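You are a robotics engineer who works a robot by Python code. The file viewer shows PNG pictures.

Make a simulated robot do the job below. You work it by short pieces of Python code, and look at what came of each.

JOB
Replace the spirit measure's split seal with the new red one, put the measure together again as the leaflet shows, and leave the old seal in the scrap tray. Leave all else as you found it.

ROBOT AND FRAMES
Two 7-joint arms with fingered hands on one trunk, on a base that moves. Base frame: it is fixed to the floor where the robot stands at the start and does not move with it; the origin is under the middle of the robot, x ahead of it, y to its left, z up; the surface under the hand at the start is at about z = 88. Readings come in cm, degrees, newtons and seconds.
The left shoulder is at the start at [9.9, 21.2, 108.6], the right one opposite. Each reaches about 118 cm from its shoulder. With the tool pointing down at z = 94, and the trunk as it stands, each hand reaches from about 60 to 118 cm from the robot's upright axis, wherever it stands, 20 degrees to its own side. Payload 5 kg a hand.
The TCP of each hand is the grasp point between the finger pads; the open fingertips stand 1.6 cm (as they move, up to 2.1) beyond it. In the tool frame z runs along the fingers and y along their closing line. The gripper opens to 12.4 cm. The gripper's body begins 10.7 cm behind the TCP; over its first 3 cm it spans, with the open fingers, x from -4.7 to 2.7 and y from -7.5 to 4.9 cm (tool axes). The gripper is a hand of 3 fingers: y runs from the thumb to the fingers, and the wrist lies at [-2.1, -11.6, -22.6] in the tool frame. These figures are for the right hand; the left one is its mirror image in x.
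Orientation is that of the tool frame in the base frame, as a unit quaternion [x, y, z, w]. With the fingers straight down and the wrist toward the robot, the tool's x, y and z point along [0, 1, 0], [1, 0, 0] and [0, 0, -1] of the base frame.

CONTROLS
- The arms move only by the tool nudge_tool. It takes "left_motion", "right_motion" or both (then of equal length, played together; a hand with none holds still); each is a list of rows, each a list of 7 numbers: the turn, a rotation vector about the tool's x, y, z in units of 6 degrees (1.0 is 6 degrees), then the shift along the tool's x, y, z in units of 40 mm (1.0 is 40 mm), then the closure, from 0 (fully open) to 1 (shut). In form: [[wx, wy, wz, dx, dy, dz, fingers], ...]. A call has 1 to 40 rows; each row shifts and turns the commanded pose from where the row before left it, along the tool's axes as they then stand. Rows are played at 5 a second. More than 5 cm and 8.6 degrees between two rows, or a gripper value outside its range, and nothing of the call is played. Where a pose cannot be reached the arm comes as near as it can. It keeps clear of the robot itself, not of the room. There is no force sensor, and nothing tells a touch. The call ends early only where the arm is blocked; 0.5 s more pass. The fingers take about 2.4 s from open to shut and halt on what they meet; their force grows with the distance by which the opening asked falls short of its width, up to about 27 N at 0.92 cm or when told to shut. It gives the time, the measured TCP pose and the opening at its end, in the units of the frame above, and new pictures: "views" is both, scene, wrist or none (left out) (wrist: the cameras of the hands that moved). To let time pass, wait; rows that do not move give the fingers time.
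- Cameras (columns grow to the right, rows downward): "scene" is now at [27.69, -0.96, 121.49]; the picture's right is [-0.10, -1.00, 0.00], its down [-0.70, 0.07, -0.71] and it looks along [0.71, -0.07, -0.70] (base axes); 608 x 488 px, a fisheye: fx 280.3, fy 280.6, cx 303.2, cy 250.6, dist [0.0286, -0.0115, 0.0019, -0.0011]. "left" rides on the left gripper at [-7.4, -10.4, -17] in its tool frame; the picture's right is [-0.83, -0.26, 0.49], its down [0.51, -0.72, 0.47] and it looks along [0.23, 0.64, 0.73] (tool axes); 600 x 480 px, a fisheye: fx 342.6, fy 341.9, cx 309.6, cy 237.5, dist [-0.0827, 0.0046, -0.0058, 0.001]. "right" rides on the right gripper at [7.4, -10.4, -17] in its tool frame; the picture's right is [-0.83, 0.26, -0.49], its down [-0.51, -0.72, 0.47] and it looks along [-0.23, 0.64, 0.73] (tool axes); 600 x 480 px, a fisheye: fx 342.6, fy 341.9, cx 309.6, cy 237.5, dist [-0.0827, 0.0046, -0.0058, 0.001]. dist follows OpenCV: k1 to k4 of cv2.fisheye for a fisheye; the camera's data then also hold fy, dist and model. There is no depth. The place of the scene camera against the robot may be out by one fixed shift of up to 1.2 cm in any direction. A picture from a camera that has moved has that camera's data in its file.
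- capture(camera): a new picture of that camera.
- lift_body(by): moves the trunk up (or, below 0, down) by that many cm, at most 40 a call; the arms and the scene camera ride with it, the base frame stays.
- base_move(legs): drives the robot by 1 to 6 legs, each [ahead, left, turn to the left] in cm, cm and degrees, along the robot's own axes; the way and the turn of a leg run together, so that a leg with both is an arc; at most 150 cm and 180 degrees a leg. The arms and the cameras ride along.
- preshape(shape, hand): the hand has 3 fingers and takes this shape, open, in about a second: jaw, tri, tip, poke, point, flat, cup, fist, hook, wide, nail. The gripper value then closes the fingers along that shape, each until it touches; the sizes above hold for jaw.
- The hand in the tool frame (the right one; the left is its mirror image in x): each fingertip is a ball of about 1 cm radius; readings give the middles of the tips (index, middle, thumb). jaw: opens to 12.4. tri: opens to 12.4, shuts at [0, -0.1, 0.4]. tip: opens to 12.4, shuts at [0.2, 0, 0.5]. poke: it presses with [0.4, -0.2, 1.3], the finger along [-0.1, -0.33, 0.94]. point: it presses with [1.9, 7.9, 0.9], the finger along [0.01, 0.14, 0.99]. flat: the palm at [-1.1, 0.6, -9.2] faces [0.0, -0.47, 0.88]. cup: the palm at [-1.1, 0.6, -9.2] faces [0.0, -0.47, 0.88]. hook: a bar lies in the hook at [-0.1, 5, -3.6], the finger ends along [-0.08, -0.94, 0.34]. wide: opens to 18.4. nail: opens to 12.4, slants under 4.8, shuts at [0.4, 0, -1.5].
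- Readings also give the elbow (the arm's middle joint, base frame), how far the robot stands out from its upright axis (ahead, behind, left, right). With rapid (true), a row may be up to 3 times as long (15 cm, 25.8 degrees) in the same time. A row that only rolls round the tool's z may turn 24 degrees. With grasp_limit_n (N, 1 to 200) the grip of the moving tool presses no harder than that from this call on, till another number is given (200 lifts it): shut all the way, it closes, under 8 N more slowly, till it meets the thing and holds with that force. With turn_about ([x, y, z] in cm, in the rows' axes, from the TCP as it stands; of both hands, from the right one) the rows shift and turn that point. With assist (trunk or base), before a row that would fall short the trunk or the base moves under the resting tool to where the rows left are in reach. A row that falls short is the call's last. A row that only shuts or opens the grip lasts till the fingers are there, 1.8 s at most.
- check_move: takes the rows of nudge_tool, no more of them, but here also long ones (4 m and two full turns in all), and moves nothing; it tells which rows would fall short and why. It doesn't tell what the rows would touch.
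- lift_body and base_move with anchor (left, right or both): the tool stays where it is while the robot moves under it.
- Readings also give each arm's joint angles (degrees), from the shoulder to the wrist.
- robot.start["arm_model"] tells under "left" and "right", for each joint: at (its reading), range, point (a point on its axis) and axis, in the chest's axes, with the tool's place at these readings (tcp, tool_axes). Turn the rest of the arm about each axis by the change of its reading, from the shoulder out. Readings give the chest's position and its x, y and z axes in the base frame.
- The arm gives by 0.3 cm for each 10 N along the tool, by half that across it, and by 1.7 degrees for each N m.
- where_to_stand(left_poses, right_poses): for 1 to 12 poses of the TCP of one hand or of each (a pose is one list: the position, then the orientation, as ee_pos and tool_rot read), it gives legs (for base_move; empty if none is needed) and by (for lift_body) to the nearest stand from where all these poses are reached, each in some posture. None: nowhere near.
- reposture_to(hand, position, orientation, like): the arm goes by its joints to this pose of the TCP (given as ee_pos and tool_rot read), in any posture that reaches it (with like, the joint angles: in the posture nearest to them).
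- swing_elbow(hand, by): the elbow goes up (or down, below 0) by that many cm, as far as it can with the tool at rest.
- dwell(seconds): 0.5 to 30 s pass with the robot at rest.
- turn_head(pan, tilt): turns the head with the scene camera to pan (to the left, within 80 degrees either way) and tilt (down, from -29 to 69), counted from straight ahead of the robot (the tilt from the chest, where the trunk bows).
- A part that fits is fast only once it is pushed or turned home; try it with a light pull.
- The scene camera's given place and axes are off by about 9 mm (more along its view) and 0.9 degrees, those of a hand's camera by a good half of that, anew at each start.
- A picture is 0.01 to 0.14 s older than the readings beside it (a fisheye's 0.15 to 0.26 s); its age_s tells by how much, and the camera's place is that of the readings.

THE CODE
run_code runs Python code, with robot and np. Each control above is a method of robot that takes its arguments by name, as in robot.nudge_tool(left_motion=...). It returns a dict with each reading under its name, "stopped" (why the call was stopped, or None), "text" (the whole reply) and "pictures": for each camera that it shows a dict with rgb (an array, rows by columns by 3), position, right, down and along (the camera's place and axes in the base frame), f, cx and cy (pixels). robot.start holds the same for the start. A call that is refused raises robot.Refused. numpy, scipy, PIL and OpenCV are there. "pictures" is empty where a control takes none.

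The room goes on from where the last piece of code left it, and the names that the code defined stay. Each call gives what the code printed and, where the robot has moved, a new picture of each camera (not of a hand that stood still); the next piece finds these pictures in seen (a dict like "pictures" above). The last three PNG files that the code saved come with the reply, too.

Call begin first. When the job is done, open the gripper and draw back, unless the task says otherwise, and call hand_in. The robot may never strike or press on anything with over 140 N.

Request:
begin()

```text
The code runs in /workdir/runs/start0.
clock: 0.0
left_ee_pos: [78.14, 32.43, 119.63]
left_tool_rot: [0.707, 0.707, 0.0, 0.0]
left_gripper_width: 12.36
left_shape: jaw
left_fingertips: [[-0.93, 7.08, 0.47], [1.6, 7.05, 0.45], [0.01, -7.27, 0.27]]
left_joint angles: [117.6, 41.4, -29.7, 95.7, 56.8, -115.2, 28.7]
left_elbow: [47.29, 51.82, 105.84]
right_ee_pos: [60.42, -34.04, 113.03]
right_tool_rot: [0.707, 0.707, 0.0, 0.0]
right_gripper_width: 12.32
right_shape: jaw
right_fingertips: [[0.86, 7.06, 0.37], [-1.64, 7.24, 0.47], [-0.09, -7.2, 0.19]]
right_joint angles: [36.8, 119.7, 21.7, 123.9, 101.0, -62.2, 46.0]
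right_elbow: [13.09, -61.89, 133.45]
trunk travel left (down, up): [-27.5, 28.8]
robot x, y, heading: [0.07, -0.1, -0.0]
stands out: [87.6, 29.7, 61.1, 71.7]
chest position: [8.37, -0.12, 109.77]
chest axes: [[0.8074, 0.0, -0.59], [0.0, 1.0, 0.0], [0.59, 0.0, 0.8074]]
head pan, tilt: [-5.5, 44.4]
at 0 s; pictures: scene, right, left
```

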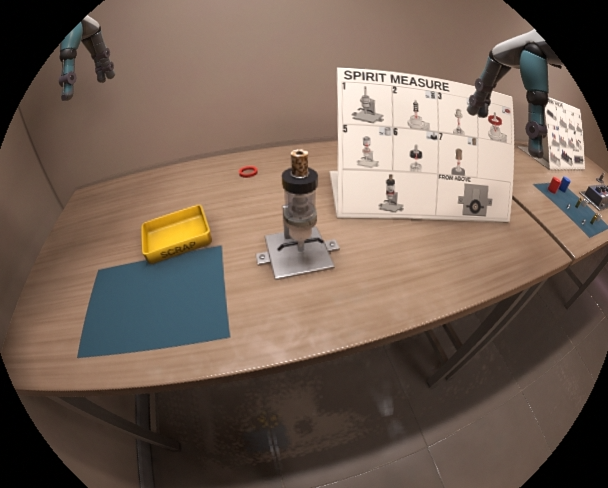

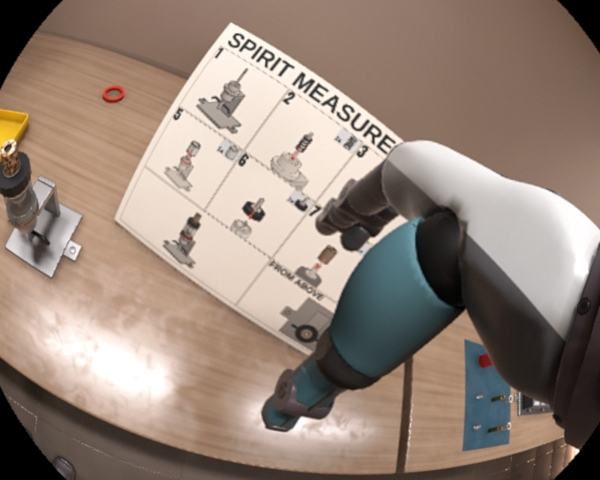

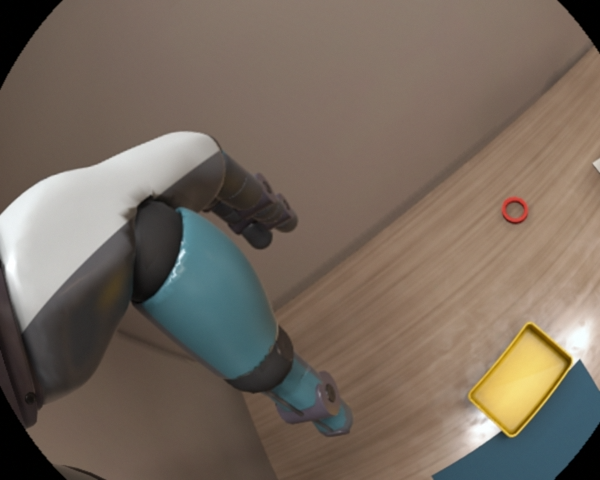

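```python
import cv2, json
from PIL import Image
from scipy.spatial.transform import Rotation as Rot
print(robot.start.keys())
P=robot.start['pictures']
for k,v in P.items():
    print(k,{a:(b if a!='rgb' else b.shape) for a,b in v.items()})
print(robot.start['arm_model'])
def crop(p,box,s,name):
    im=Image.fromarray(p['rgb']).crop(box)
    im=im.resize((int(im.width*s),int(im.height*s)),Image.BICUBIC); im.save(name)
crop(P['scene'],(325,55,525,230),5,'a.png')
crop(P['right'],(100,10,420,360),3,'b.png')
crop(P['scene'],(230,135,370,290),6,'c.png')
```

```text
dict_keys(['stopped', 'text', 'clock', 'left_ee_pos', 'left_tool_rot', 'left_gripper_width', 'left_shape', 'left_fingertips', 'left_joint angles', 'left_elbow', 'right_ee_pos', 'right_tool_rot', 'right_gripper_width', 'right_shape', 'right_fingertips', 'right_joint angles', 'right_elbow', 'trunk travel left (down, up)', 'robot x, y, heading', 'stands out', 'chest position', 'chest axes', 'head pan, tilt', 'pictures', 'arm_model'])
scene {'position': array([ 27.69,  -0.96, 121.49]), 'right': array([-0.096 , -0.9954,  0.    ]), 'down': array([-0.6961,  0.0671, -0.7148]), 'along': array([ 0.7115, -0.0686, -0.6993]), 'f': 280.3, 'cx': 303.2, 'cy': 250.6, 'fy': 280.6, 'dist': array([ 0.0286, -0.0115,  0.0019, -0.0011]), 'model': 'fisheye', 'age_s': 0.227, 'rgb': (488, 608, 3)}
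right {'position': array([ 50.08, -26.67, 129.94]), 'right': array([ 0.2623, -0.8301,  0.4921]), 'down': array([-0.7218, -0.5072, -0.4709]), 'along': array([ 0.6405, -0.2317, -0.7322]), 'f': 342.6, 'cx': 309.6, 'cy': 237.5, 'fy': 341.9, 'dist': array([-0.0827,  0.0046, -0.0058,  0.001 ]), 'model': 'fisheye', 'age_s': 0.221, 'rgb': (480, 600, 3)}
left {'position': array([ 67.82,  25.12, 136.72]), 'right': array([-0.2629, -0.8298, -0.4922]), 'down': array([-0.7208,  0.5081, -0.4715]), 'along': array([ 0.6413,  0.2308, -0.7317]), 'f': 342.6, 'cx': 309.6, 'cy': 237.5, 'fy': 341.9, 'dist': array([-0.0827,  0.0046, -0.0058,  0.001 ]), 'model': 'fisheye', 'age_s': 0.253, 'rgb': (480, 600, 3)}
{'left': {'at': [117.58, 41.43, -29.66, 95.66, 56.77, -115.17, 28.69], 'range': [[-66.0, 170.0], [-23.0, 147.0], [-147.0, 147.0], [2.0, 144.0], [-164.0, 164.0], [-115.0, 115.0], [-172.0, 172.0]], 'point': [[2.0, 12.79, 0.0], [2.0, 21.17, 0.0], [11.54, 30.67, 4.98], [33.39, 51.5, 19.91], [33.22, 47.59, 33.96], [27.91, 34.54, 60.48], [33.17, 34.54, 58.88]], 'axis': [[0.0, -1.0, 0.0], [-0.4629, 0.0, 0.8864], [-0.6645, -0.6618, -0.3471], [0.7388, -0.6515, -0.1725], [0.177, 0.4345, -0.8831], [-0.1391, -0.8772, -0.4595], [-0.9571, 0.0, 0.2897]], 'slides': [False, False, False, False, False, False, False], 'tcp': [50.56, 32.41, 49.1], 'tool_axes': [[0.0, 1.0, 0.0], [0.8074, 0.0, 0.59], [0.59, 0.0, -0.8074]]}, 'right': {'at': [36.81, 119.74, 21.66, 123.92, 100.96, -62.22, 45.99], 'range': [[-66.0, 170.0], [-23.0, 147.0], [-147.0, 147.0], [2.0, 144.0], [-164.0, 164.0], [-115.0, 115.0], [-172.0, 172.0]], 'point': [[2.0, -12.8, 0.0], [2.0, -21.17, 0.0], [-2.27, -33.64, 5.7], [-10.24, -62.05, 21.92], [-1.2, -55.28, 31.14], [17.54, -36.17, 44.76], [22.81, -36.17, 43.16]], 'axis': [[0.0, -1.0, 0.0], [-0.8007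, 0.0, -0.5991], [-0.2972, -0.8683, 0.3972], [-0.779, 0.4611, 0.425], [0.624, 0.6365, 0.4534], [0.2084, -0.6947, 0.6884], [0.9572, 0.0002, -0.2896]], 'slides': [False, False, False, False, False, False, False], 'tcp': [40.2, -34.03, 33.38], 'tool_axes': [[-0.0002, 1.0, 0.0], [0.8073, 0.0002, 0.5901], [0.5901, 0.0001, -0.8073]]}}
at 0 s; pictures: a.png, b.png, c.png
```

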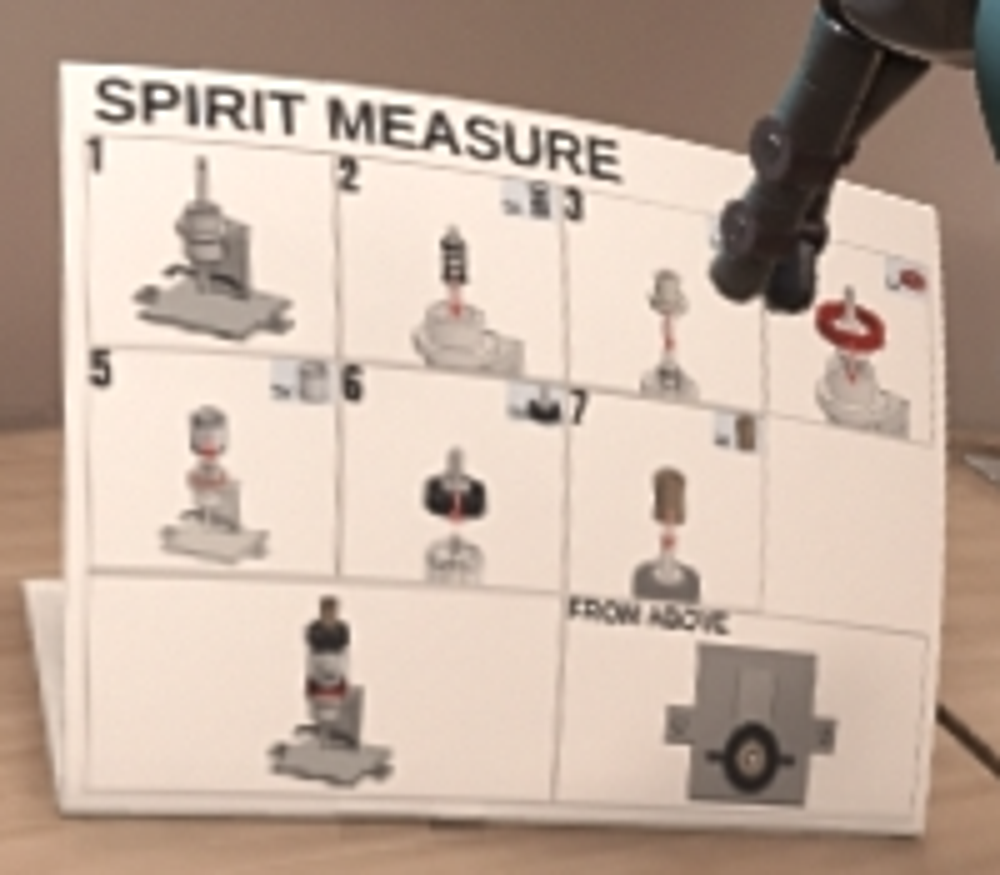

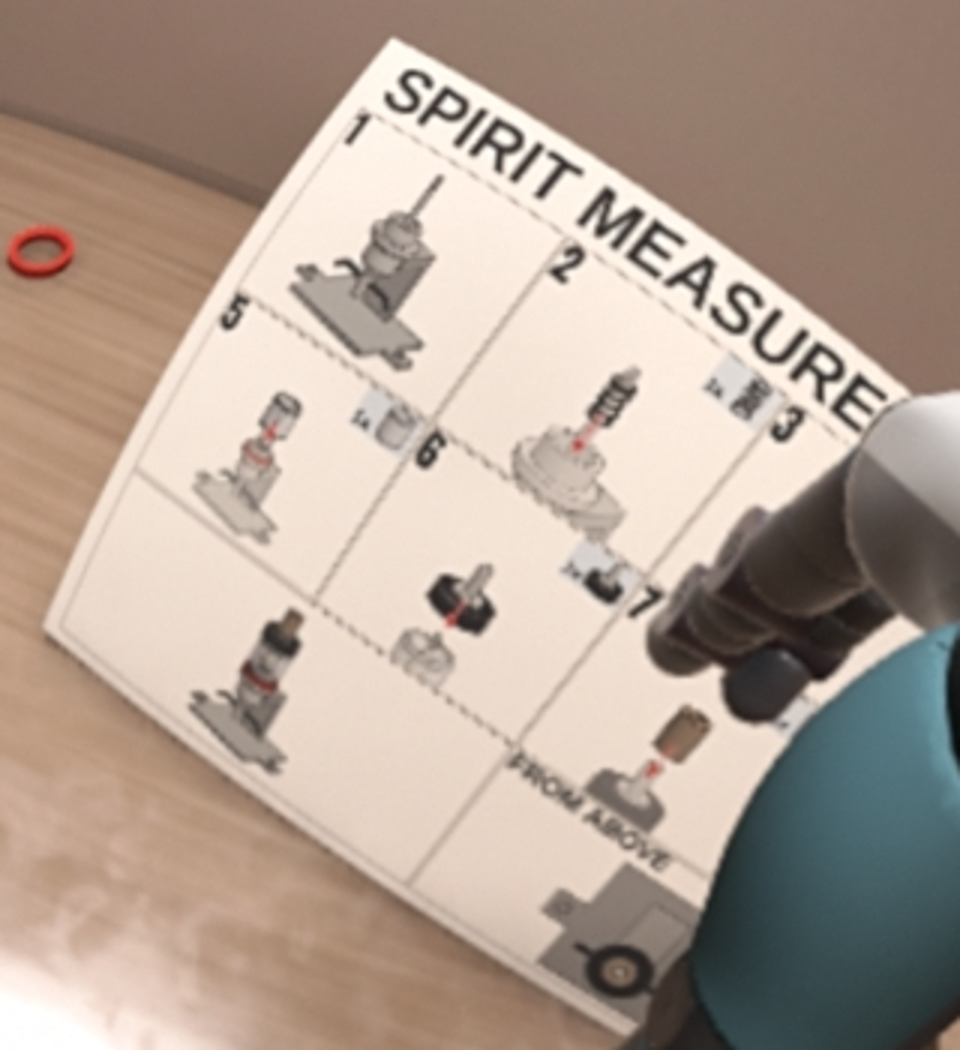

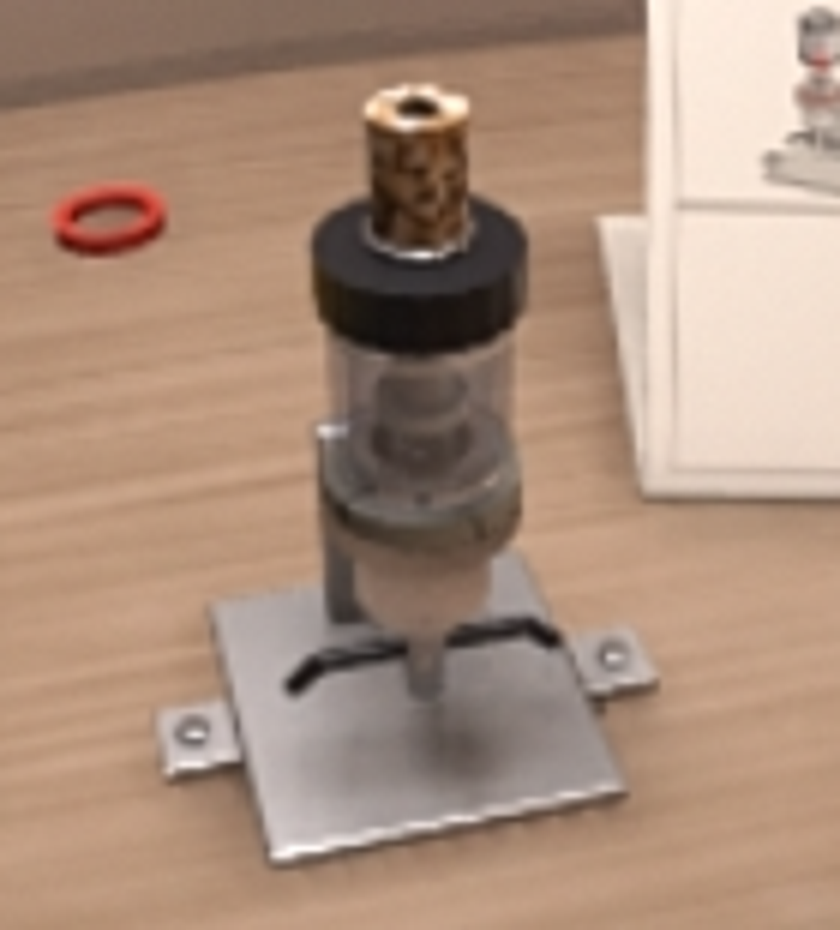

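```python
def ray(p,u,v):
    K=np.array([[p['f'],0,p['cx']],[0,p['fy'],p['cy']],[0,0,1.]])
    x=(u-p['cx'])/p['f']; y=(v-p['cy'])/p['fy']; td=np.hypot(x,y); k=p['dist']
    t=td
    for _ in range(20):
        f=t*(1+k[0]*t**2+k[1]*t**4+k[2]*t**6+k[3]*t**8)-td
        t-=f/(1+3*k[0]*t**2+5*k[1]*t**4+7*k[2]*t**6+9*k[3]*t**8)
    s=np.sin(t)/td if td>1e-9 else 1
    d=x*s*np.array(p['right'])+y*s*np.array(p['down'])+np.cos(t)*np.array(p['along'])
    return np.array(p['position'],float),d/np.linalg.norm(d)
def proj(p,X):
    X=np.atleast_2d(np.array(X,float))-np.array(p['position'])
    x=X@np.array(p['right']);y=X@np.array(p['down']);z=X@np.array(p['along']);k=p['dist']
    r=np.hypot(x,y)+1e-12;t=np.arctan2(r,z);td=t*(1+k[0]*t**2+k[1]*t**4+k[2]*t**6+k[3]*t**8)
    return np.stack([p['cx']+p['f']*td*x/r,p['cy']+p['fy']*td*y/r],-1)
def onz(p,u,v,z):
    o,d=ray(p,u,v); return o+d*(z-o[2])/d[2]
def tri(obs):
    A=np.zeros((3,3));b=np.zeros(3);rs=[ray(*o) for o in obs]
    for o,d in rs:
        M=np.eye(3)-np.outer(d,d);A+=M;b+=M@o
    X=np.linalg.solve(A,b)
    return X,[float(np.linalg.norm(np.cross(X-o,d))) for o,d in rs]
np.set_printoptions(precision=2,suppress=True)
print('ring',tri([(P['scene'],248,171.5),(P['right'],113.5,94),(P['left'],515,210)]))
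print('corktop',tri([(P['scene'],299.5,152.7),(P['right'],9,146)]))
print('screwR',tri([(P['scene'],332.3,244),(P['right'],72,250)]))
for n,uv in dict(plateFL=(275,278),plateFR=(334,267),plateBL=(265,236),mat1=(79,356),mat2=(230,337),mat3=(222,246),mat4=(97,270),tray1=(147,262),tray2=(211,245),leafL=(336,217),leafR=(510,222),edge=(300,362),back=(250,150)).items():
    print(n,onz(P['scene'],*uv,88))
```

```text
ring (array([92.02,  6.39, 88.  ]), [0.599961785570765, 0.14852528355429603, 0.5589059400058731])
corktop (array([ 60.84,  -3.62, 106.47]), [0.1048727693884251, 0.10487276938842971])
screwR (array([63.4 , -9.59, 87.57]), [0.017659609319345338, 0.017659609319359917])
plateFL [56.1   0.73 88.  ]
plateFR [57.51 -8.85 88.  ]
plateBL [66.2  2.3 88. ]
mat1 [42.35 31.71 88.  ]
mat2 [46.11  7.2  88.  ]
mat3 [64.32 10.07 88.  ]
mat4 [60.28 35.39 88.  ]
tray1 [61.54 24.18 88.  ]
tray2 [64.8  12.19 88.  ]
leafL [ 70.54 -11.57  88.  ]
leafR [ 66.71 -54.13  88.  ]
edge [41.86 -1.92 88.  ]
back [105.2    7.24  88.  ]
at 0 s; pictures: none, as the robot has not moved
```

```python
S=dict(robot.start)
CMD={h:[np.array(S[h+'_ee_pos'],float),Rot.from_quat(S[h+'_tool_rot'])] for h in('left','right')}
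GR={'left':0.,'right':0.}
def upd(r):
    global S
    S=r; return r
def pose(h): return np.array(S[h+'_ee_pos'],float),Rot.from_quat(S[h+'_tool_rot'])
def sync(h=None):
    for k in ([h] if h else ['left','right']): CMD[k]=list(pose(k))
def mkrows(h,wps,step=3.0,astep=6.0,start=None):
    p,R=start if start else CMD[h]; rows=[]; g=GR[h]
    for wp in wps:
        p1=p if wp[0] is None else np.array(wp[0],float); R1=R if wp[1] is None else wp[1]
        g1=g if (len(wp)<3 or wp[2] is None) else wp[2]
        rv=(R.inv()*R1).as_rotvec()
        n=int(max(1,np.ceil(np.linalg.norm(p1-p)/step-1e-6),np.ceil(np.degrees(np.linalg.norm(rv))/astep-1e-6)))
        Rc=R
        for i in range(n):
            d=Rc.inv().apply((p1-p)/n)
            rows.append([*(np.degrees(rv)/n/6),*(d/4),g1]); Rc=Rc*Rot.from_rotvec(rv/n)
        p,R,g=p1,R1,g1
    return [[float(x) for x in r] for r in rows],p,R,g
def rep(h):
    p,R=pose(h)
    print(h,'pos',p,'err',p-CMD[h][0],'roterr',np.degrees((R*CMD[h][1].inv()).as_rotvec()),'w',S[h+'_gripper_width'],'stop',S['stopped'],'t',S['clock'])
def move(h,wps,step=3.0,astep=6.0,quiet=False,**kw):
    rows,p,R,g=mkrows(h,wps,step,astep)
    for i in range(0,len(rows),40):
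        r=upd(robot.nudge_tool(**{h+'_motion':rows[i:i+40]},**kw))
        if r['stopped']:
            print('STOPPED',r['text']); GR[h]=g; CMD[h]=[p,R]; rep(h); sync(h); return r
    CMD[h]=[p,R];GR[h]=g
    if not quiet: rep(h)
    return r
def go(h,p=None,R=None,g=None,**kw): return move(h,[(p,R,g)],**kw)
def chk(h,wps):
    rows,p,R,g=mkrows(h,wps,step=10,astep=20)
    r=robot.check_move(**{h+'_motion':rows}); print(r['text'])
def cap(c): return robot.capture(camera=c)['pictures'][c]
DOWN=Rot.from_matrix(np.array([[0,1,0],[1,0,0],[0,0,-1.]]).T)
def Rz(a): return Rot.from_euler('z',a,degrees=True)
def Ry(a): return Rot.from_euler('y',a,degrees=True)
def Rx(a): return Rot.from_euler('x',a,degrees=True)
print('TL',tri([(P['scene'],337,67.5),(P['right'],231,23)]))
print('BL',tri([(P['scene'],337,217),(P['right'],115,219)]))
for uv in [(512,96),(510,222)]: print(ray(P['scene'],*uv))
r=robot.capture(camera='scene'); print(r.keys(), r['text'])
```

```text
TL (array([ 86.73, -13.52, 113.76]), [0.16720690314072553, 0.16720690314072095])
BL (array([ 71.42, -12.06,  87.22]), [0.07922698989160858, 0.07922698989161896])
(array([ 27.69,  -0.96, 121.49]), array([ 0.7 , -0.71, -0.09]))
(array([ 27.69,  -0.96, 121.49]), array([ 0.53, -0.72, -0.45]))
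dict_keys(['stopped', 'text', 'taken', 'pictures']) taken
at 0 s; pictures: none, as the robot has not moved
```

```python
def view(p,target,half=8,size=900,name=None,up=(0,0,1),ret=False):
    # rectified pinhole view toward target; half = half width in cm at target distance
    o=np.array(p['position']);t=np.array(target,float);z=t-o;D=np.linalg.norm(z);z/=D
    x=np.cross(z,up);x/=np.linalg.norm(x);y=np.cross(z,x)
    g=(np.arange(size)-size/2+.5)/(size/2)*half
    X=t+g[None,:,None]*x+g[:,None,None]*y
    uv=proj(p,X.reshape(-1,3)).reshape(size,size,2).astype(np.float32)
    im=cv2.remap(p['rgb'],uv[...,0],uv[...,1],cv2.INTER_CUBIC)
    if name: Image.fromarray(im).save(name)
    V=dict(p=p,o=o,t=t,x=x,y=y,z=z,D=D,half=half,size=size,im=im)
    return V
def v2uv(V,a,b):
    s=V['half']/(V['size']/2);X=V['t']+(a-V['size']/2+.5)*s*V['x']+(b-V['size']/2+.5)*s*V['y']
    return (V['p'],*proj(V['p'],X)[0])
def vproj(V,X):
    X=np.atleast_2d(X)-V['o'];k=V['D']/(X@V['z'])/(V['half']/(V['size']/2))
    return np.stack([X@V['x']*k+V['size']/2-.5,X@V['y']*k+V['size']/2-.5],-1)
chk('right',[((62,-46,103),Rz(-10)*DOWN)])
go('right',(62,-46,103),Rz(-10)*DOWN)
a=cap('right'); b=cap('scene')
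view(a,(79,-33,102),16,1100,'a.png');view(b,(79,-33,102),22,1100,'b.png')
```

```text
every row is in reach
right fingertips at the last pose, as now bent (base frame): [[69.2, -46.3, 102.6], [68.8, -48.8, 102.5], [54.9, -44.7, 102.8]]
right pos [ 62.1  -46.14 102.97] err [ 0.1  -0.14 -0.03] roterr [0.09 0.07 0.18] w 12.39 stop None t 1.7
at 2 s; pictures: scene, right, a.png, b.png
```

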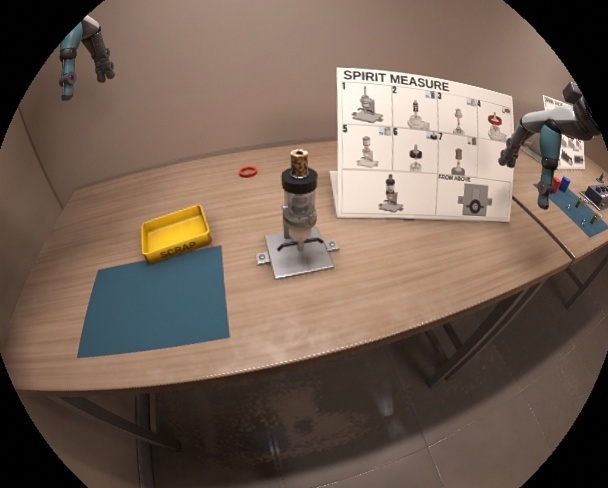

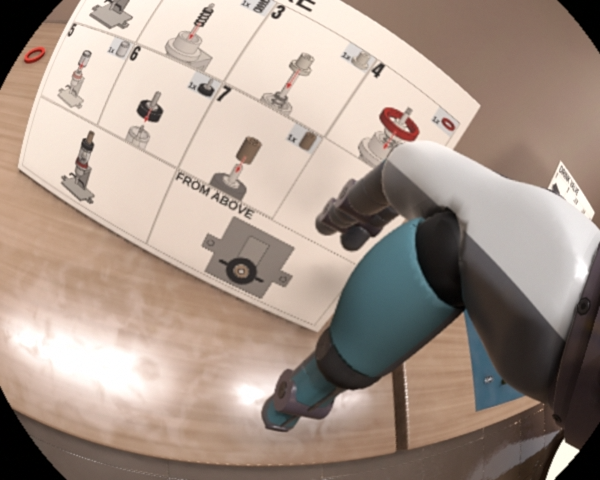

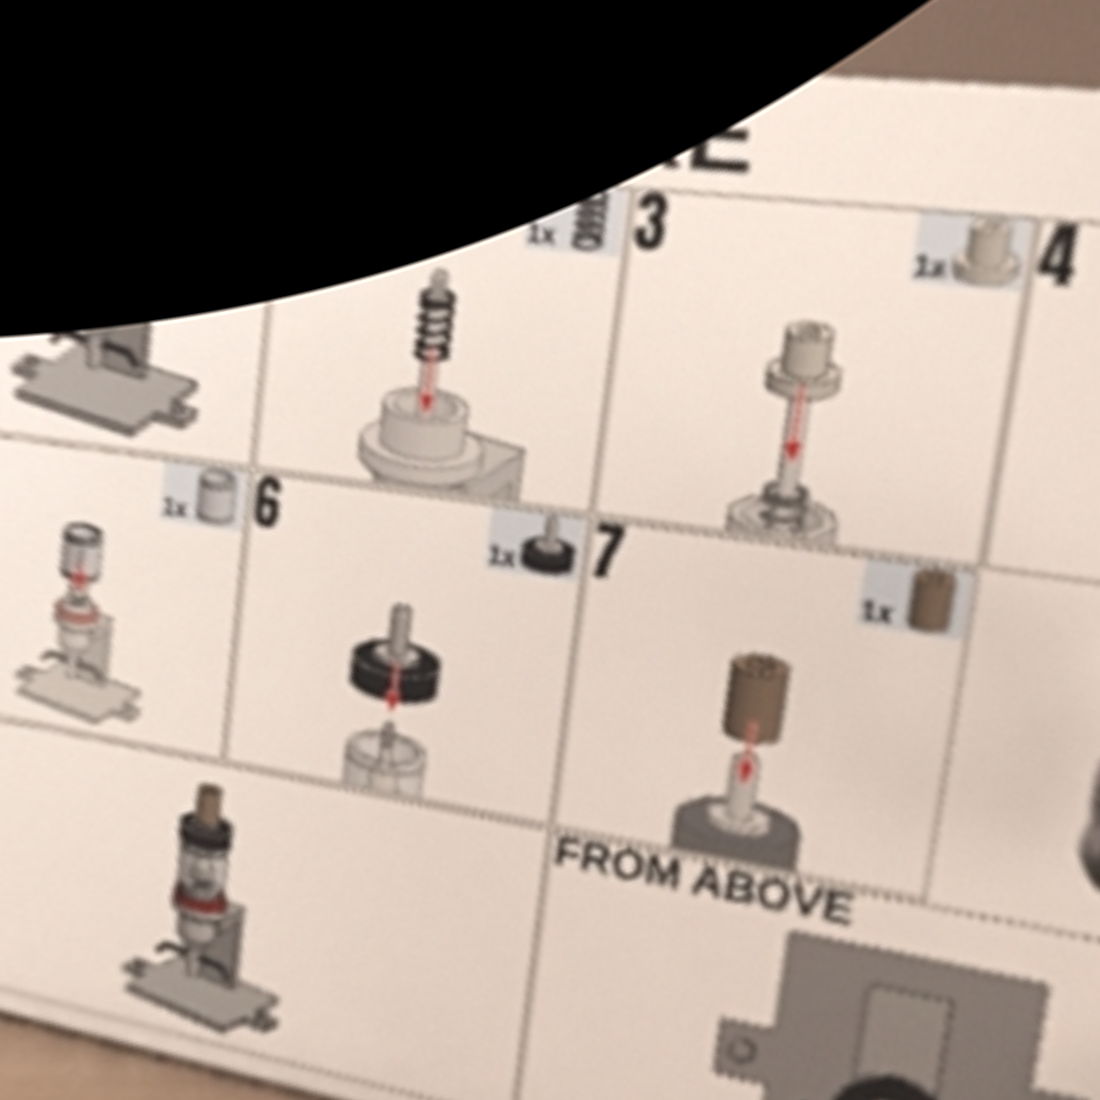

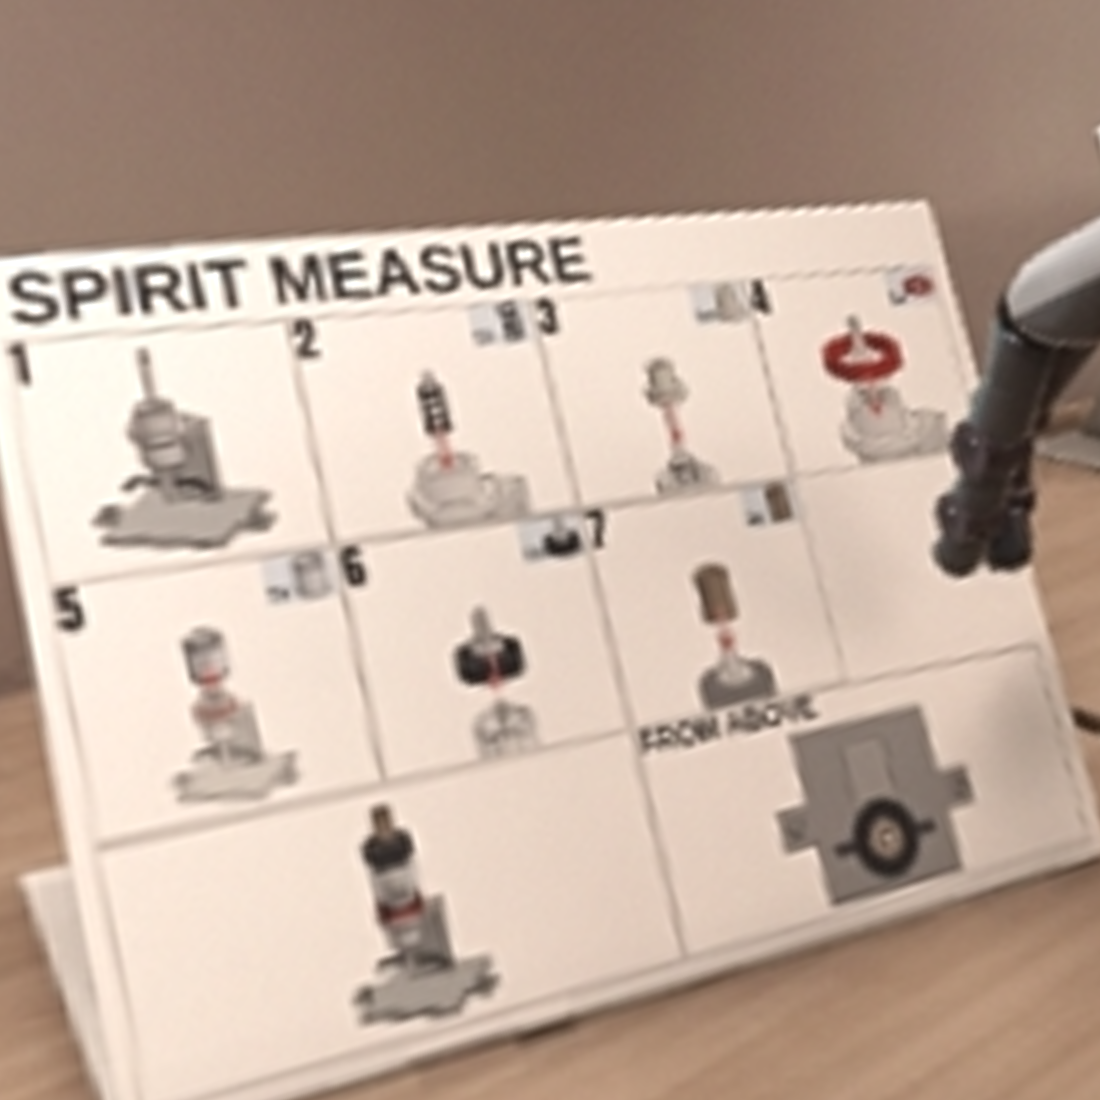

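```python
crop(a,(330,40,480,190),6,'a.png')
LEAF=a
go('right',(58,-22,103),Rz(0)*DOWN)
v1=cap('right')
M=np.array([60.8,-3.6,0])
view(v1,M+[0,0,98],12,1000,'b.png')
```

```text
right pos [ 57.88 -21.88 103.13] err [-0.12  0.12  0.13] roterr [-0.16 -0.16  0.  ] w 12.39 stop None t 4.1
at 4 s; pictures: scene, right, a.png, b.png
```

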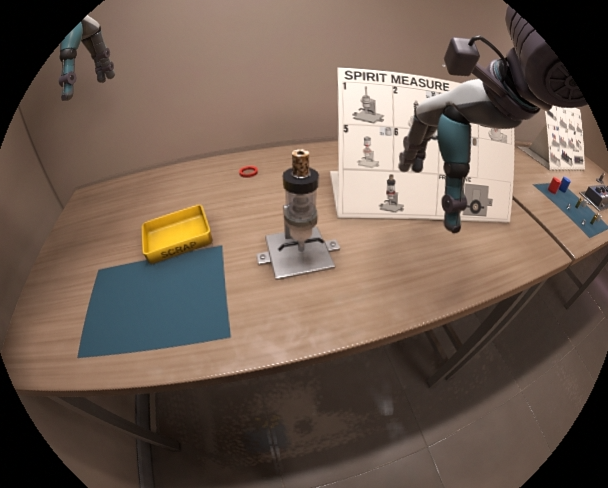

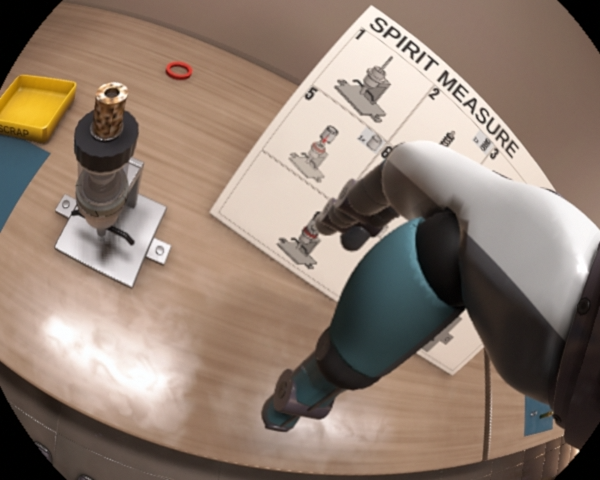

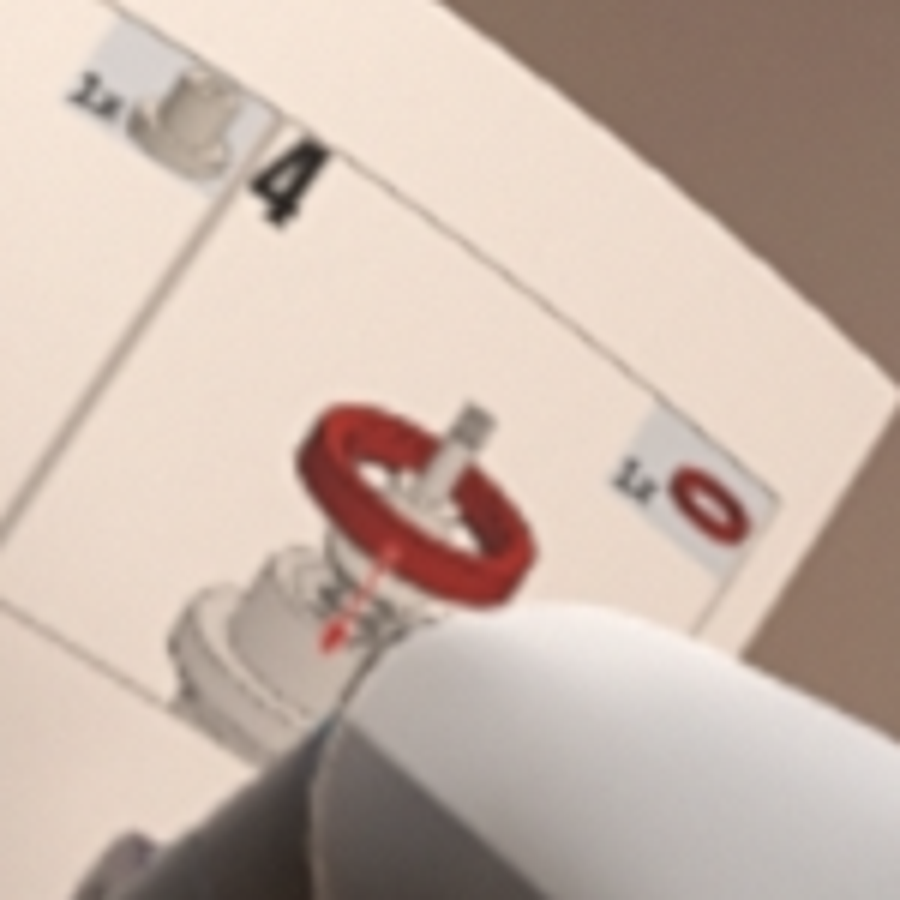

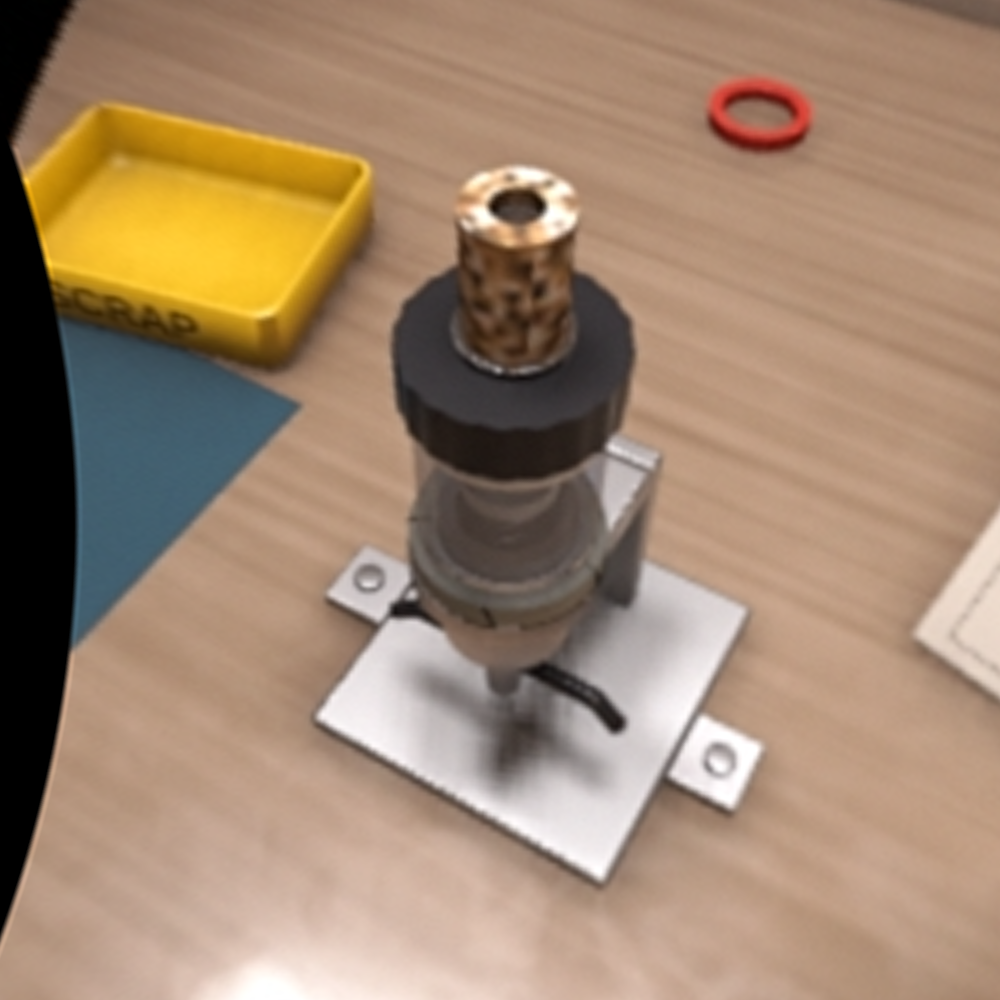

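```python
DATA=[]
def snap(c,tag=''):
    p=cap(c); p['cam']=c; p['tag']=tag
    if c!='scene': p['tp'],p['tR']=pose(c)
    DATA.append(p); return p
v1=snap('right','v1'); s1=snap('scene')
posesR=[((60,-18,112),Rz(30)*DOWN),((66,-12,116),Rz(70)*DOWN),((58,-16,116),Rz(0)*Ry(-15)*DOWN),((55,-17,100),Rz(10)*Ry(-30)*DOWN),((64,-15,118),Rz(-25)*DOWN)]
for p,R in posesR: chk('right',[(p,R)])
```

```text
every row is in reach
right fingertips at the last pose, as now bent (base frame): [[65.7, -13.6, 111.6], [67.1, -15.8, 111.5], [53.8, -21.6, 111.8]]
every row is in reach
right fingertips at the last pose, as now bent (base frame): [[67.6, -5.0, 115.6], [70.0, -5.7, 115.5], [63.6, -18.7, 115.8]]
every row is in reach
right fingertips at the last pose, as now bent (base frame): [[65.0, -15.1, 117.5], [65.1, -17.6, 117.4], [51.1, -16.0, 114.0]]
right hand would fall short: row 1, 2 (row 1: joint 4 at its end (1 is at the shoulder); short by 1.4 cm and 7.0 degrees; the last pose is in reach with the trunk moved by -25.0 cm; with assist the robot looks for a place from which the rows are in reach)
right fingertips at the last pose, as now bent (base frame): [[61.1, -15.0, 103.2], [61.7, -17.4, 103.2], [49.0, -18.0, 96.2]]
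every row is in reach
right fingertips at the last pose, as now bent (base frame): [[70.8, -17.1, 117.6], [69.9, -19.5, 117.5], [57.5, -11.9, 117.8]]
at 4 s; pictures: scene
```

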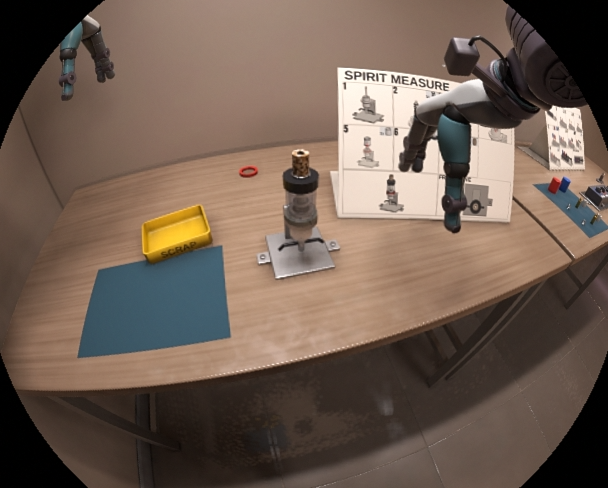

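```python
def shot(h,p,R,tag='',**kw):
    go(h,p,R,**kw); upd(robot.dwell(seconds=0.6)); rep(h); return snap(h,tag)
def sheet(ims,name,cols=3):
    ims=[i['rgb'] if isinstance(i,dict) and 'rgb' in i else (i['im'] if isinstance(i,dict) else i) for i in ims]
    h=max(i.shape[0] for i in ims);w=max(i.shape[1] for i in ims)
    rows=(len(ims)+cols-1)//cols;o=np.zeros((rows*h,cols*w,3),np.uint8)
    for k,i in enumerate(ims): o[k//cols*h:k//cols*h+i.shape[0],k%cols*w:k%cols*w+i.shape[1]]=i
    Image.fromarray(o).save(name)
out=[]
for i in [0,1,2,4]:
    out.append(shot('right',*posesR[i],quiet=True))
sheet(out,'a.png',2)
```

```text
right pos [ 59.73 -17.86 112.25] err [-0.27  0.14  0.25] roterr [ 0.2  -0.11 -0.  ] w 12.39 stop None t 6.1
right pos [ 66.15 -11.92 115.97] err [ 0.15  0.08 -0.03] roterr [ 0.13  0.09 -0.15] w 12.39 stop None t 8.5
right pos [ 57.95 -15.84 116.02] err [-0.05  0.16  0.02] roterr [ 0.24 -0.03  0.03] w 12.39 stop None t 11.9
right pos [ 63.9  -14.84 117.94] err [-0.1   0.16 -0.06] roterr [ 0.04  0.16 -0.32] w 12.39 stop None t 13.9
at 14 s; pictures: scene, right, a.png
```

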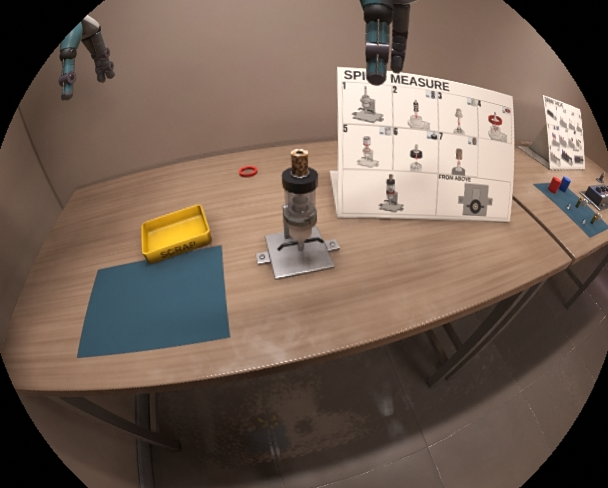

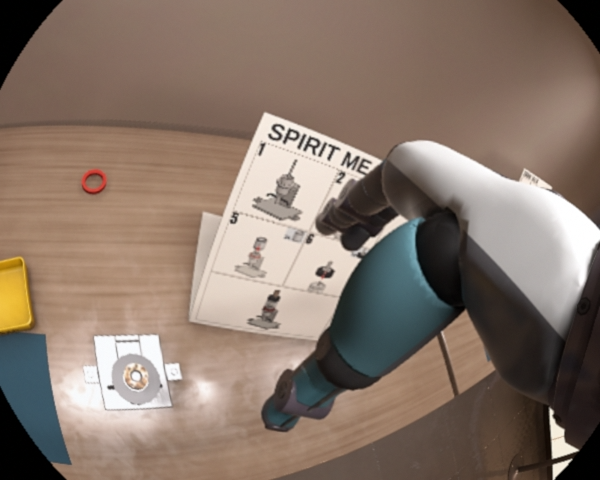

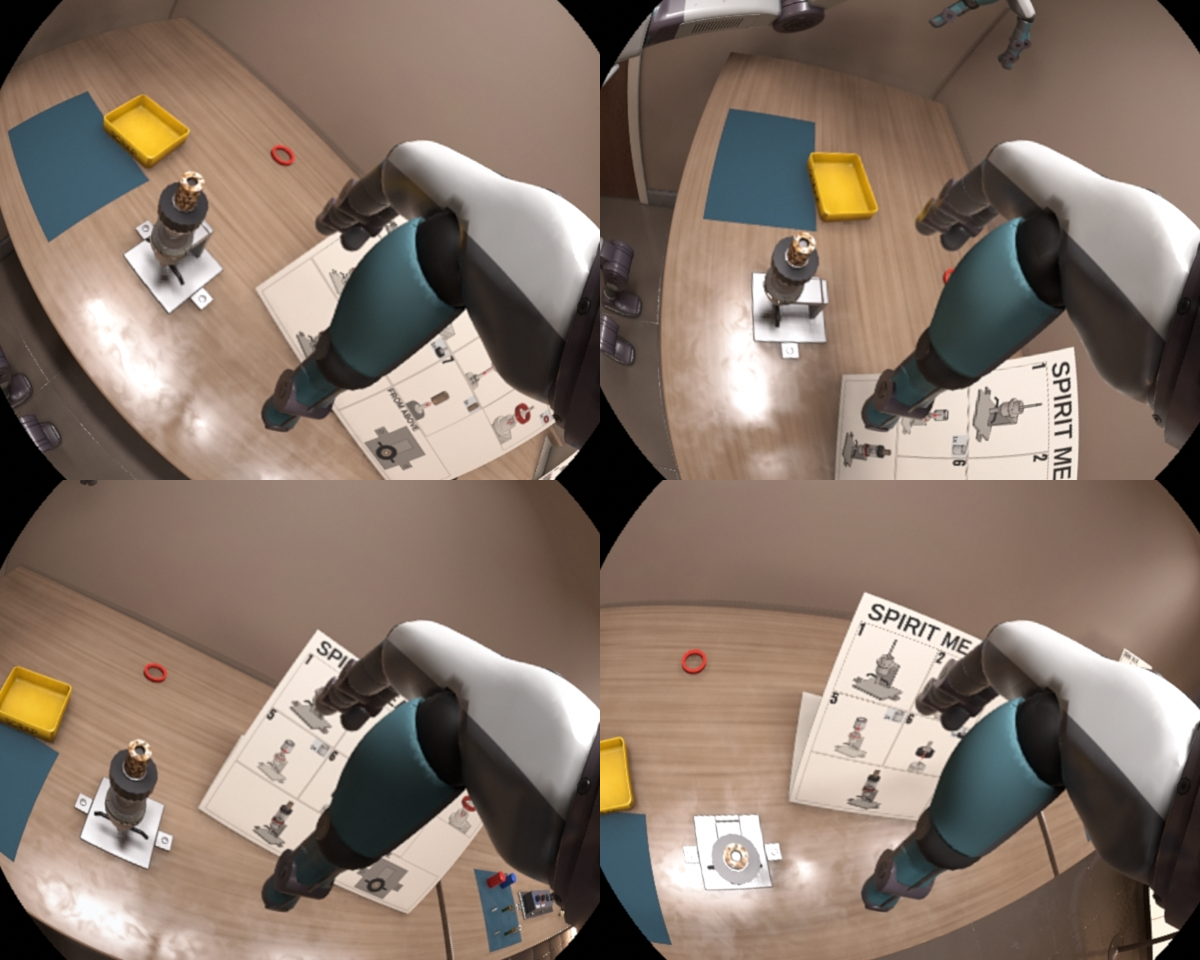

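```python
def chk1(h,wps):
    rows,p,R,g=mkrows(h,wps,step=8,astep=15)
    r=robot.check_move(**{h+'_motion':rows}); return r['text'].split('\n')[0][:210]
for yaw in [-60,-30,0,45,90,135,170]:
    print('R yaw',yaw,chk1('right',[((60.8,-3.6,115),Rz(yaw/2)*DOWN),(None,Rz(yaw)*DOWN),((60.8,-3.6,98),None)]))
for yaw in [0,45,90]:
  for q in [(58,14),(52,14),(56,24),(68,19),(92,6)]:
    print('R park',yaw,q,chk1('right',[((*q,115),Rz(yaw)*DOWN),((*q,89.5),None)]))
print(S['right_joint angles'],S['right_elbow'])
for p in DATA:
    if p['cam']=='right': print(p['tR'].inv().apply(p['position']-p['tp']),p['tR'].inv().apply(p['along']))
```

```text
R yaw -60 right hand would fall short: row 2, 3, 4, 5, 6, 7 (row 2: joint 2 at its end (1 is at the shoulder); short by 1.2 cm and 0.0 degrees; another posture of the arm reaches the last pose; with assist the robot look
R yaw -30 right hand would fall short: row 3, 4, 5, 6 (row 3: joint 2 at its end (1 is at the shoulder); short by 0.0 cm and 6.0 degrees; another posture of the arm reaches the last pose; with assist the robot looks for 
R yaw 0 every row is in reach
R yaw 45 every row is in reach
R yaw 90 every row is in reach
R yaw 135 every row is in reach
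R yaw 170 right hand would fall short: row 13, 14, 15, 16, 17 (row 13: joint 2 at its end (1 is at the shoulder); short by 0.1 cm and 12.0 degrees; another posture of the arm reaches the last pose; with assist the robot 
R park 0 (58, 14) right hand would fall short: row 2, 3, 4, 5, 6, 7, 8 (row 2: joint 2 at its end (1 is at the shoulder); short by 1.1 cm and 1.0 degrees; another posture of the arm reaches the last pose; with assist the robot l
R park 0 (52, 14) right hand would fall short: row 2, 3, 4, 5, 6, 7, 8 (row 2: joint 2 at its end (1 is at the shoulder); short by 0.6 cm and 1.0 degrees; another posture of the arm reaches the last pose; with assist the robot l
R park 0 (56, 24) right hand would fall short: row 2, 3, 4, 5, 6, 7, 8, 9 (row 2: joint 2 at its end (1 is at the shoulder); short by 2.9 cm and 2.0 degrees; another posture of the arm reaches the last pose; with assist the robo
R park 0 (68, 19) right hand would fall short: row 2, 3, 4, 5, 6, 7, 8, 9 (row 2: joint 2 at its end (1 is at the shoulder); short by 1.5 cm and 1.0 degrees; another posture of the arm reaches the last pose; with assist the robo
R park 0 (92, 6) right hand would fall short: row 3, 4, 5, 6, 7, 8, 9 (row 3: joint 2 at its end (1 is at the shoulder); short by 6.1 cm and 4.0 degrees; another posture of the arm reaches the last pose; with assist the robot l
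R park 45 (58, 14) right hand would fall short: row 4, 5, 6, 7, 8, 9 (row 4: joint 2 at its end (1 is at the shoulder); short by 2.0 cm and 4.0 degrees; another posture of the arm reaches the last pose; with assist the robot look
R park 45 (52, 14) right hand would fall short: row 4, 5, 6, 7, 8, 9 (row 4: joint 2 at its end (1 is at the shoulder); short by 1.5 cm and 3.0 degrees; another posture of the arm reaches the last pose; with assist the robot look
R park 45 (56, 24) right hand would fall short: row 3, 4, 5, 6, 7, 8, 9 (row 3: joint 2 at its end (1 is at the shoulder); short by 6.1 cm and 11.0 degrees; another posture of the arm reaches the last pose; with assist the robot 
R park 45 (68, 19) right hand would fall short: row 3, 4, 5, 6, 7, 8, 9 (row 3: joint 2 at its end (1 is at the shoulder); short by 3.4 cm and 7.0 degrees; another posture of the arm reaches the last pose; with assist the robot l
R park 45 (92, 6) right hand would fall short: row 3, 4, 5, 6, 7, 8, 9 (row 3: joint 2 at its end (1 is at the shoulder); short by 0.9 cm and 2.0 degrees; another posture of the arm reaches the last pose; with assist the robot l
R park 90 (58, 14) right hand would fall short: row 7, 8, 9, 10, 11, 12 (row 7: joint 2 at its end (1 is at the shoulder); short by 1.2 cm and 5.0 degrees; another posture of the arm reaches the last pose; with assist the robot l
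R park 90 (52, 14) right hand would fall short: row 8, 9, 10, 11, 12 (row 8: joint 2 at its end (1 is at the shoulder); short by 3.9 cm and 14.0 degrees; another posture of the arm reaches the last pose; with assist the robot loo
R park 90 (56, 24) right hand would fall short: row 5, 6, 7, 8, 9, 10, 11, 12 (row 5: joint 2 at its end (1 is at the shoulder); short by 1.2 cm and 3.0 degrees; another posture of the arm reaches the last pose; with assist the r
R park 90 (68, 19) right hand would fall short: row 6, 7, 8, 9, 10, 11, 12 (row 6: joint 2 at its end (1 is at the shoulder); short by 4.1 cm and 13.0 degrees; another posture of the arm reaches the last pose; with assist the rob
R park 90 (92, 6) right hand would fall short: row 6, 7, 8, 9, 10, 11, 12 (row 6: joint 2 at its end (1 is at the shoulder); short by 4.4 cm and 14.0 degrees; another posture of the arm reaches the last pose; with assist the rob
[11.6, 141.4, 55.0, 117.3, 100.5, -81.1, 90.1] [27.9, -48.62, 143.52]
[  7.23 -10.27 -17.  ] [-0.23  0.64  0.73]
[  7.37 -10.29 -16.85] [-0.23  0.64  0.73]
[  7.38 -10.42 -17.06] [-0.23  0.64  0.73]
[  7.35 -10.3  -17.1 ] [-0.23  0.64  0.73]
[  7.34 -10.4  -17.  ] [-0.23  0.64  0.73]
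at 14 s; pictures: scene
```

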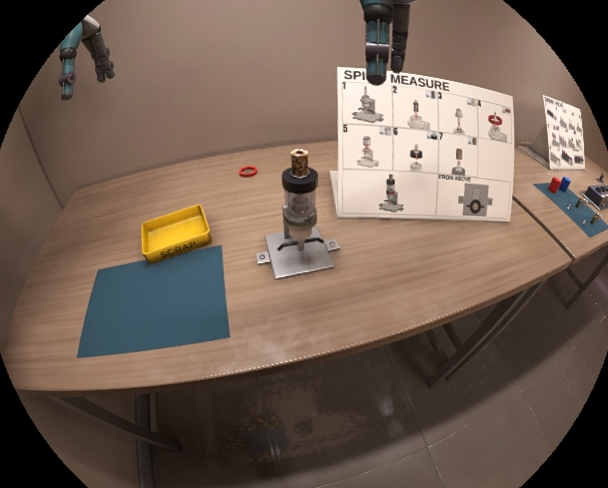

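```python
AM=robot.start['arm_model']
def fk(h,q,S_=None,full=False):
    S_=S_ or S; m=AM[h]; C=np.array(S_['chest axes']).T; c=np.array(S_['chest position'])
    R=Rot.identity(); t=np.zeros(3); pts=[]
    for i in range(7):
        a=np.array(m['axis'][i]);p=np.array(m['point'][i]);r=Rot.from_rotvec(a/np.linalg.norm(a)*np.radians(q[i]-m['at'][i]))
        pts.append(c+C@(R.apply(p)+t))
        t=t+R.apply(p-r.apply(p)); R=R*r
    pos=c+C@(R.apply(m['tcp'])+t); Ro=Rot.from_matrix(C@R.as_matrix()@np.array(m['tool_axes']).T)
    return (pos,Ro,np.array(pts)) if full else (pos,Ro)
print(fk('right',S['right_joint angles'])[0],pose('right')[0],CMD['right'][0],S['chest position'],S['chest axes'])
for yaw in [30,0,-45,-90,-135]:
    print('L yaw',yaw,chk1('left',[((70,15,115),None),((60.8,-3.6,115),Rz(yaw/2)*DOWN),(None,Rz(yaw)*DOWN),((60.8,-3.6,98),None)]))
for yaw in [0,-45,-90]:
  for q in [(58,14),(52,14),(56,24),(68,19),(92,6)]:
    print('L park',yaw,q,chk1('left',[((*q,115),Rz(yaw)*DOWN),((*q,89.5),None)]))
cp=[((58,-22,103),DOWN)]+[posesR[i] for i in [0,1,2,4]]
for p,(cp_,cR) in zip([d for d in DATA if d['cam']=='right'],cp):
    Rc=Rot.from_matrix(np.array([p['right'],p['down'],p['along']]).T)
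    print(cR.inv().apply(p['position']-np.array(cp_)),np.degrees((cR.inv()*Rc).as_rotvec()),np.degrees((p['tR'].inv()*Rc).as_rotvec()))
```

```text
[ 63.99 -14.85 117.89] [ 63.9  -14.84 117.94] [ 64. -15. 118.] [8.33, 0.05, 109.7] [[0.8071, 0.0, -0.5904], [0.0, 1.0, 0.0], [0.5904, 0.0, 0.8071]]
L yaw 30 left hand would fall short: row 6, 7, 8 (row 6: the arm would meet the other arm; short by 4.6 cm and 3.0 degrees; another posture of the arm reaches the last pose; with assist the robot looks for a place from 
L yaw 0 every row is in reach
L yaw -45 every row is in reach
L yaw -90 every row is in reach
L yaw -135 every row is in reach
L park 0 (58, 14) every row is in reach
L park 0 (52, 14) left hand would fall short: row 7, 8, 9 (row 7: joint 4 at its end (1 is at the shoulder); short by 1.1 cm and 0.0 degrees; the last pose is in reach with the trunk moved by 20.0 cm; with assist the robot looks
L park 0 (56, 24) left hand would fall short: row 8 (row 8: joint 4 at its end (1 is at the shoulder); short by 3.1 cm and 0.0 degrees; the last pose is in reach with the trunk moved by 5.0 cm; with assist the robot looks for a 
L park 0 (68, 19) every row is in reach
L park 0 (92, 6) every row is in reach
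L park -45 (58, 14) every row is in reach
L park -45 (52, 14) every row is in reach
L park -45 (56, 24) every row is in reach
L park -45 (68, 19) every row is in reach
L park -45 (92, 6) every row is in reach
L park -90 (58, 14) every row is in reach
L park -90 (52, 14) every row is in reach
L park -90 (56, 24) every row is in reach
L park -90 (68, 19) every row is in reach
L park -90 (92, 6) every row is in reach
[  7.4  -10.44 -17.08] [-31.86  48.9  144.08] [-31.61  48.75 144.21]
[  7.59 -10.51 -17.08] [-31.63  49.2  144.18] [-31.7   48.9  144.18]
[  7.25 -10.3  -17.03] [-31.85  49.23 144.2 ] [-31.89  49.08 144.03]
[  7.44 -10.35 -17.15] [-31.79  48.95 144.25] [-32.05  48.82 144.12]
[  7.51 -10.47 -16.96] [-31.73  48.66 144.34] [-31.56  48.9  144.02]
at 14 s; pictures: scene
```

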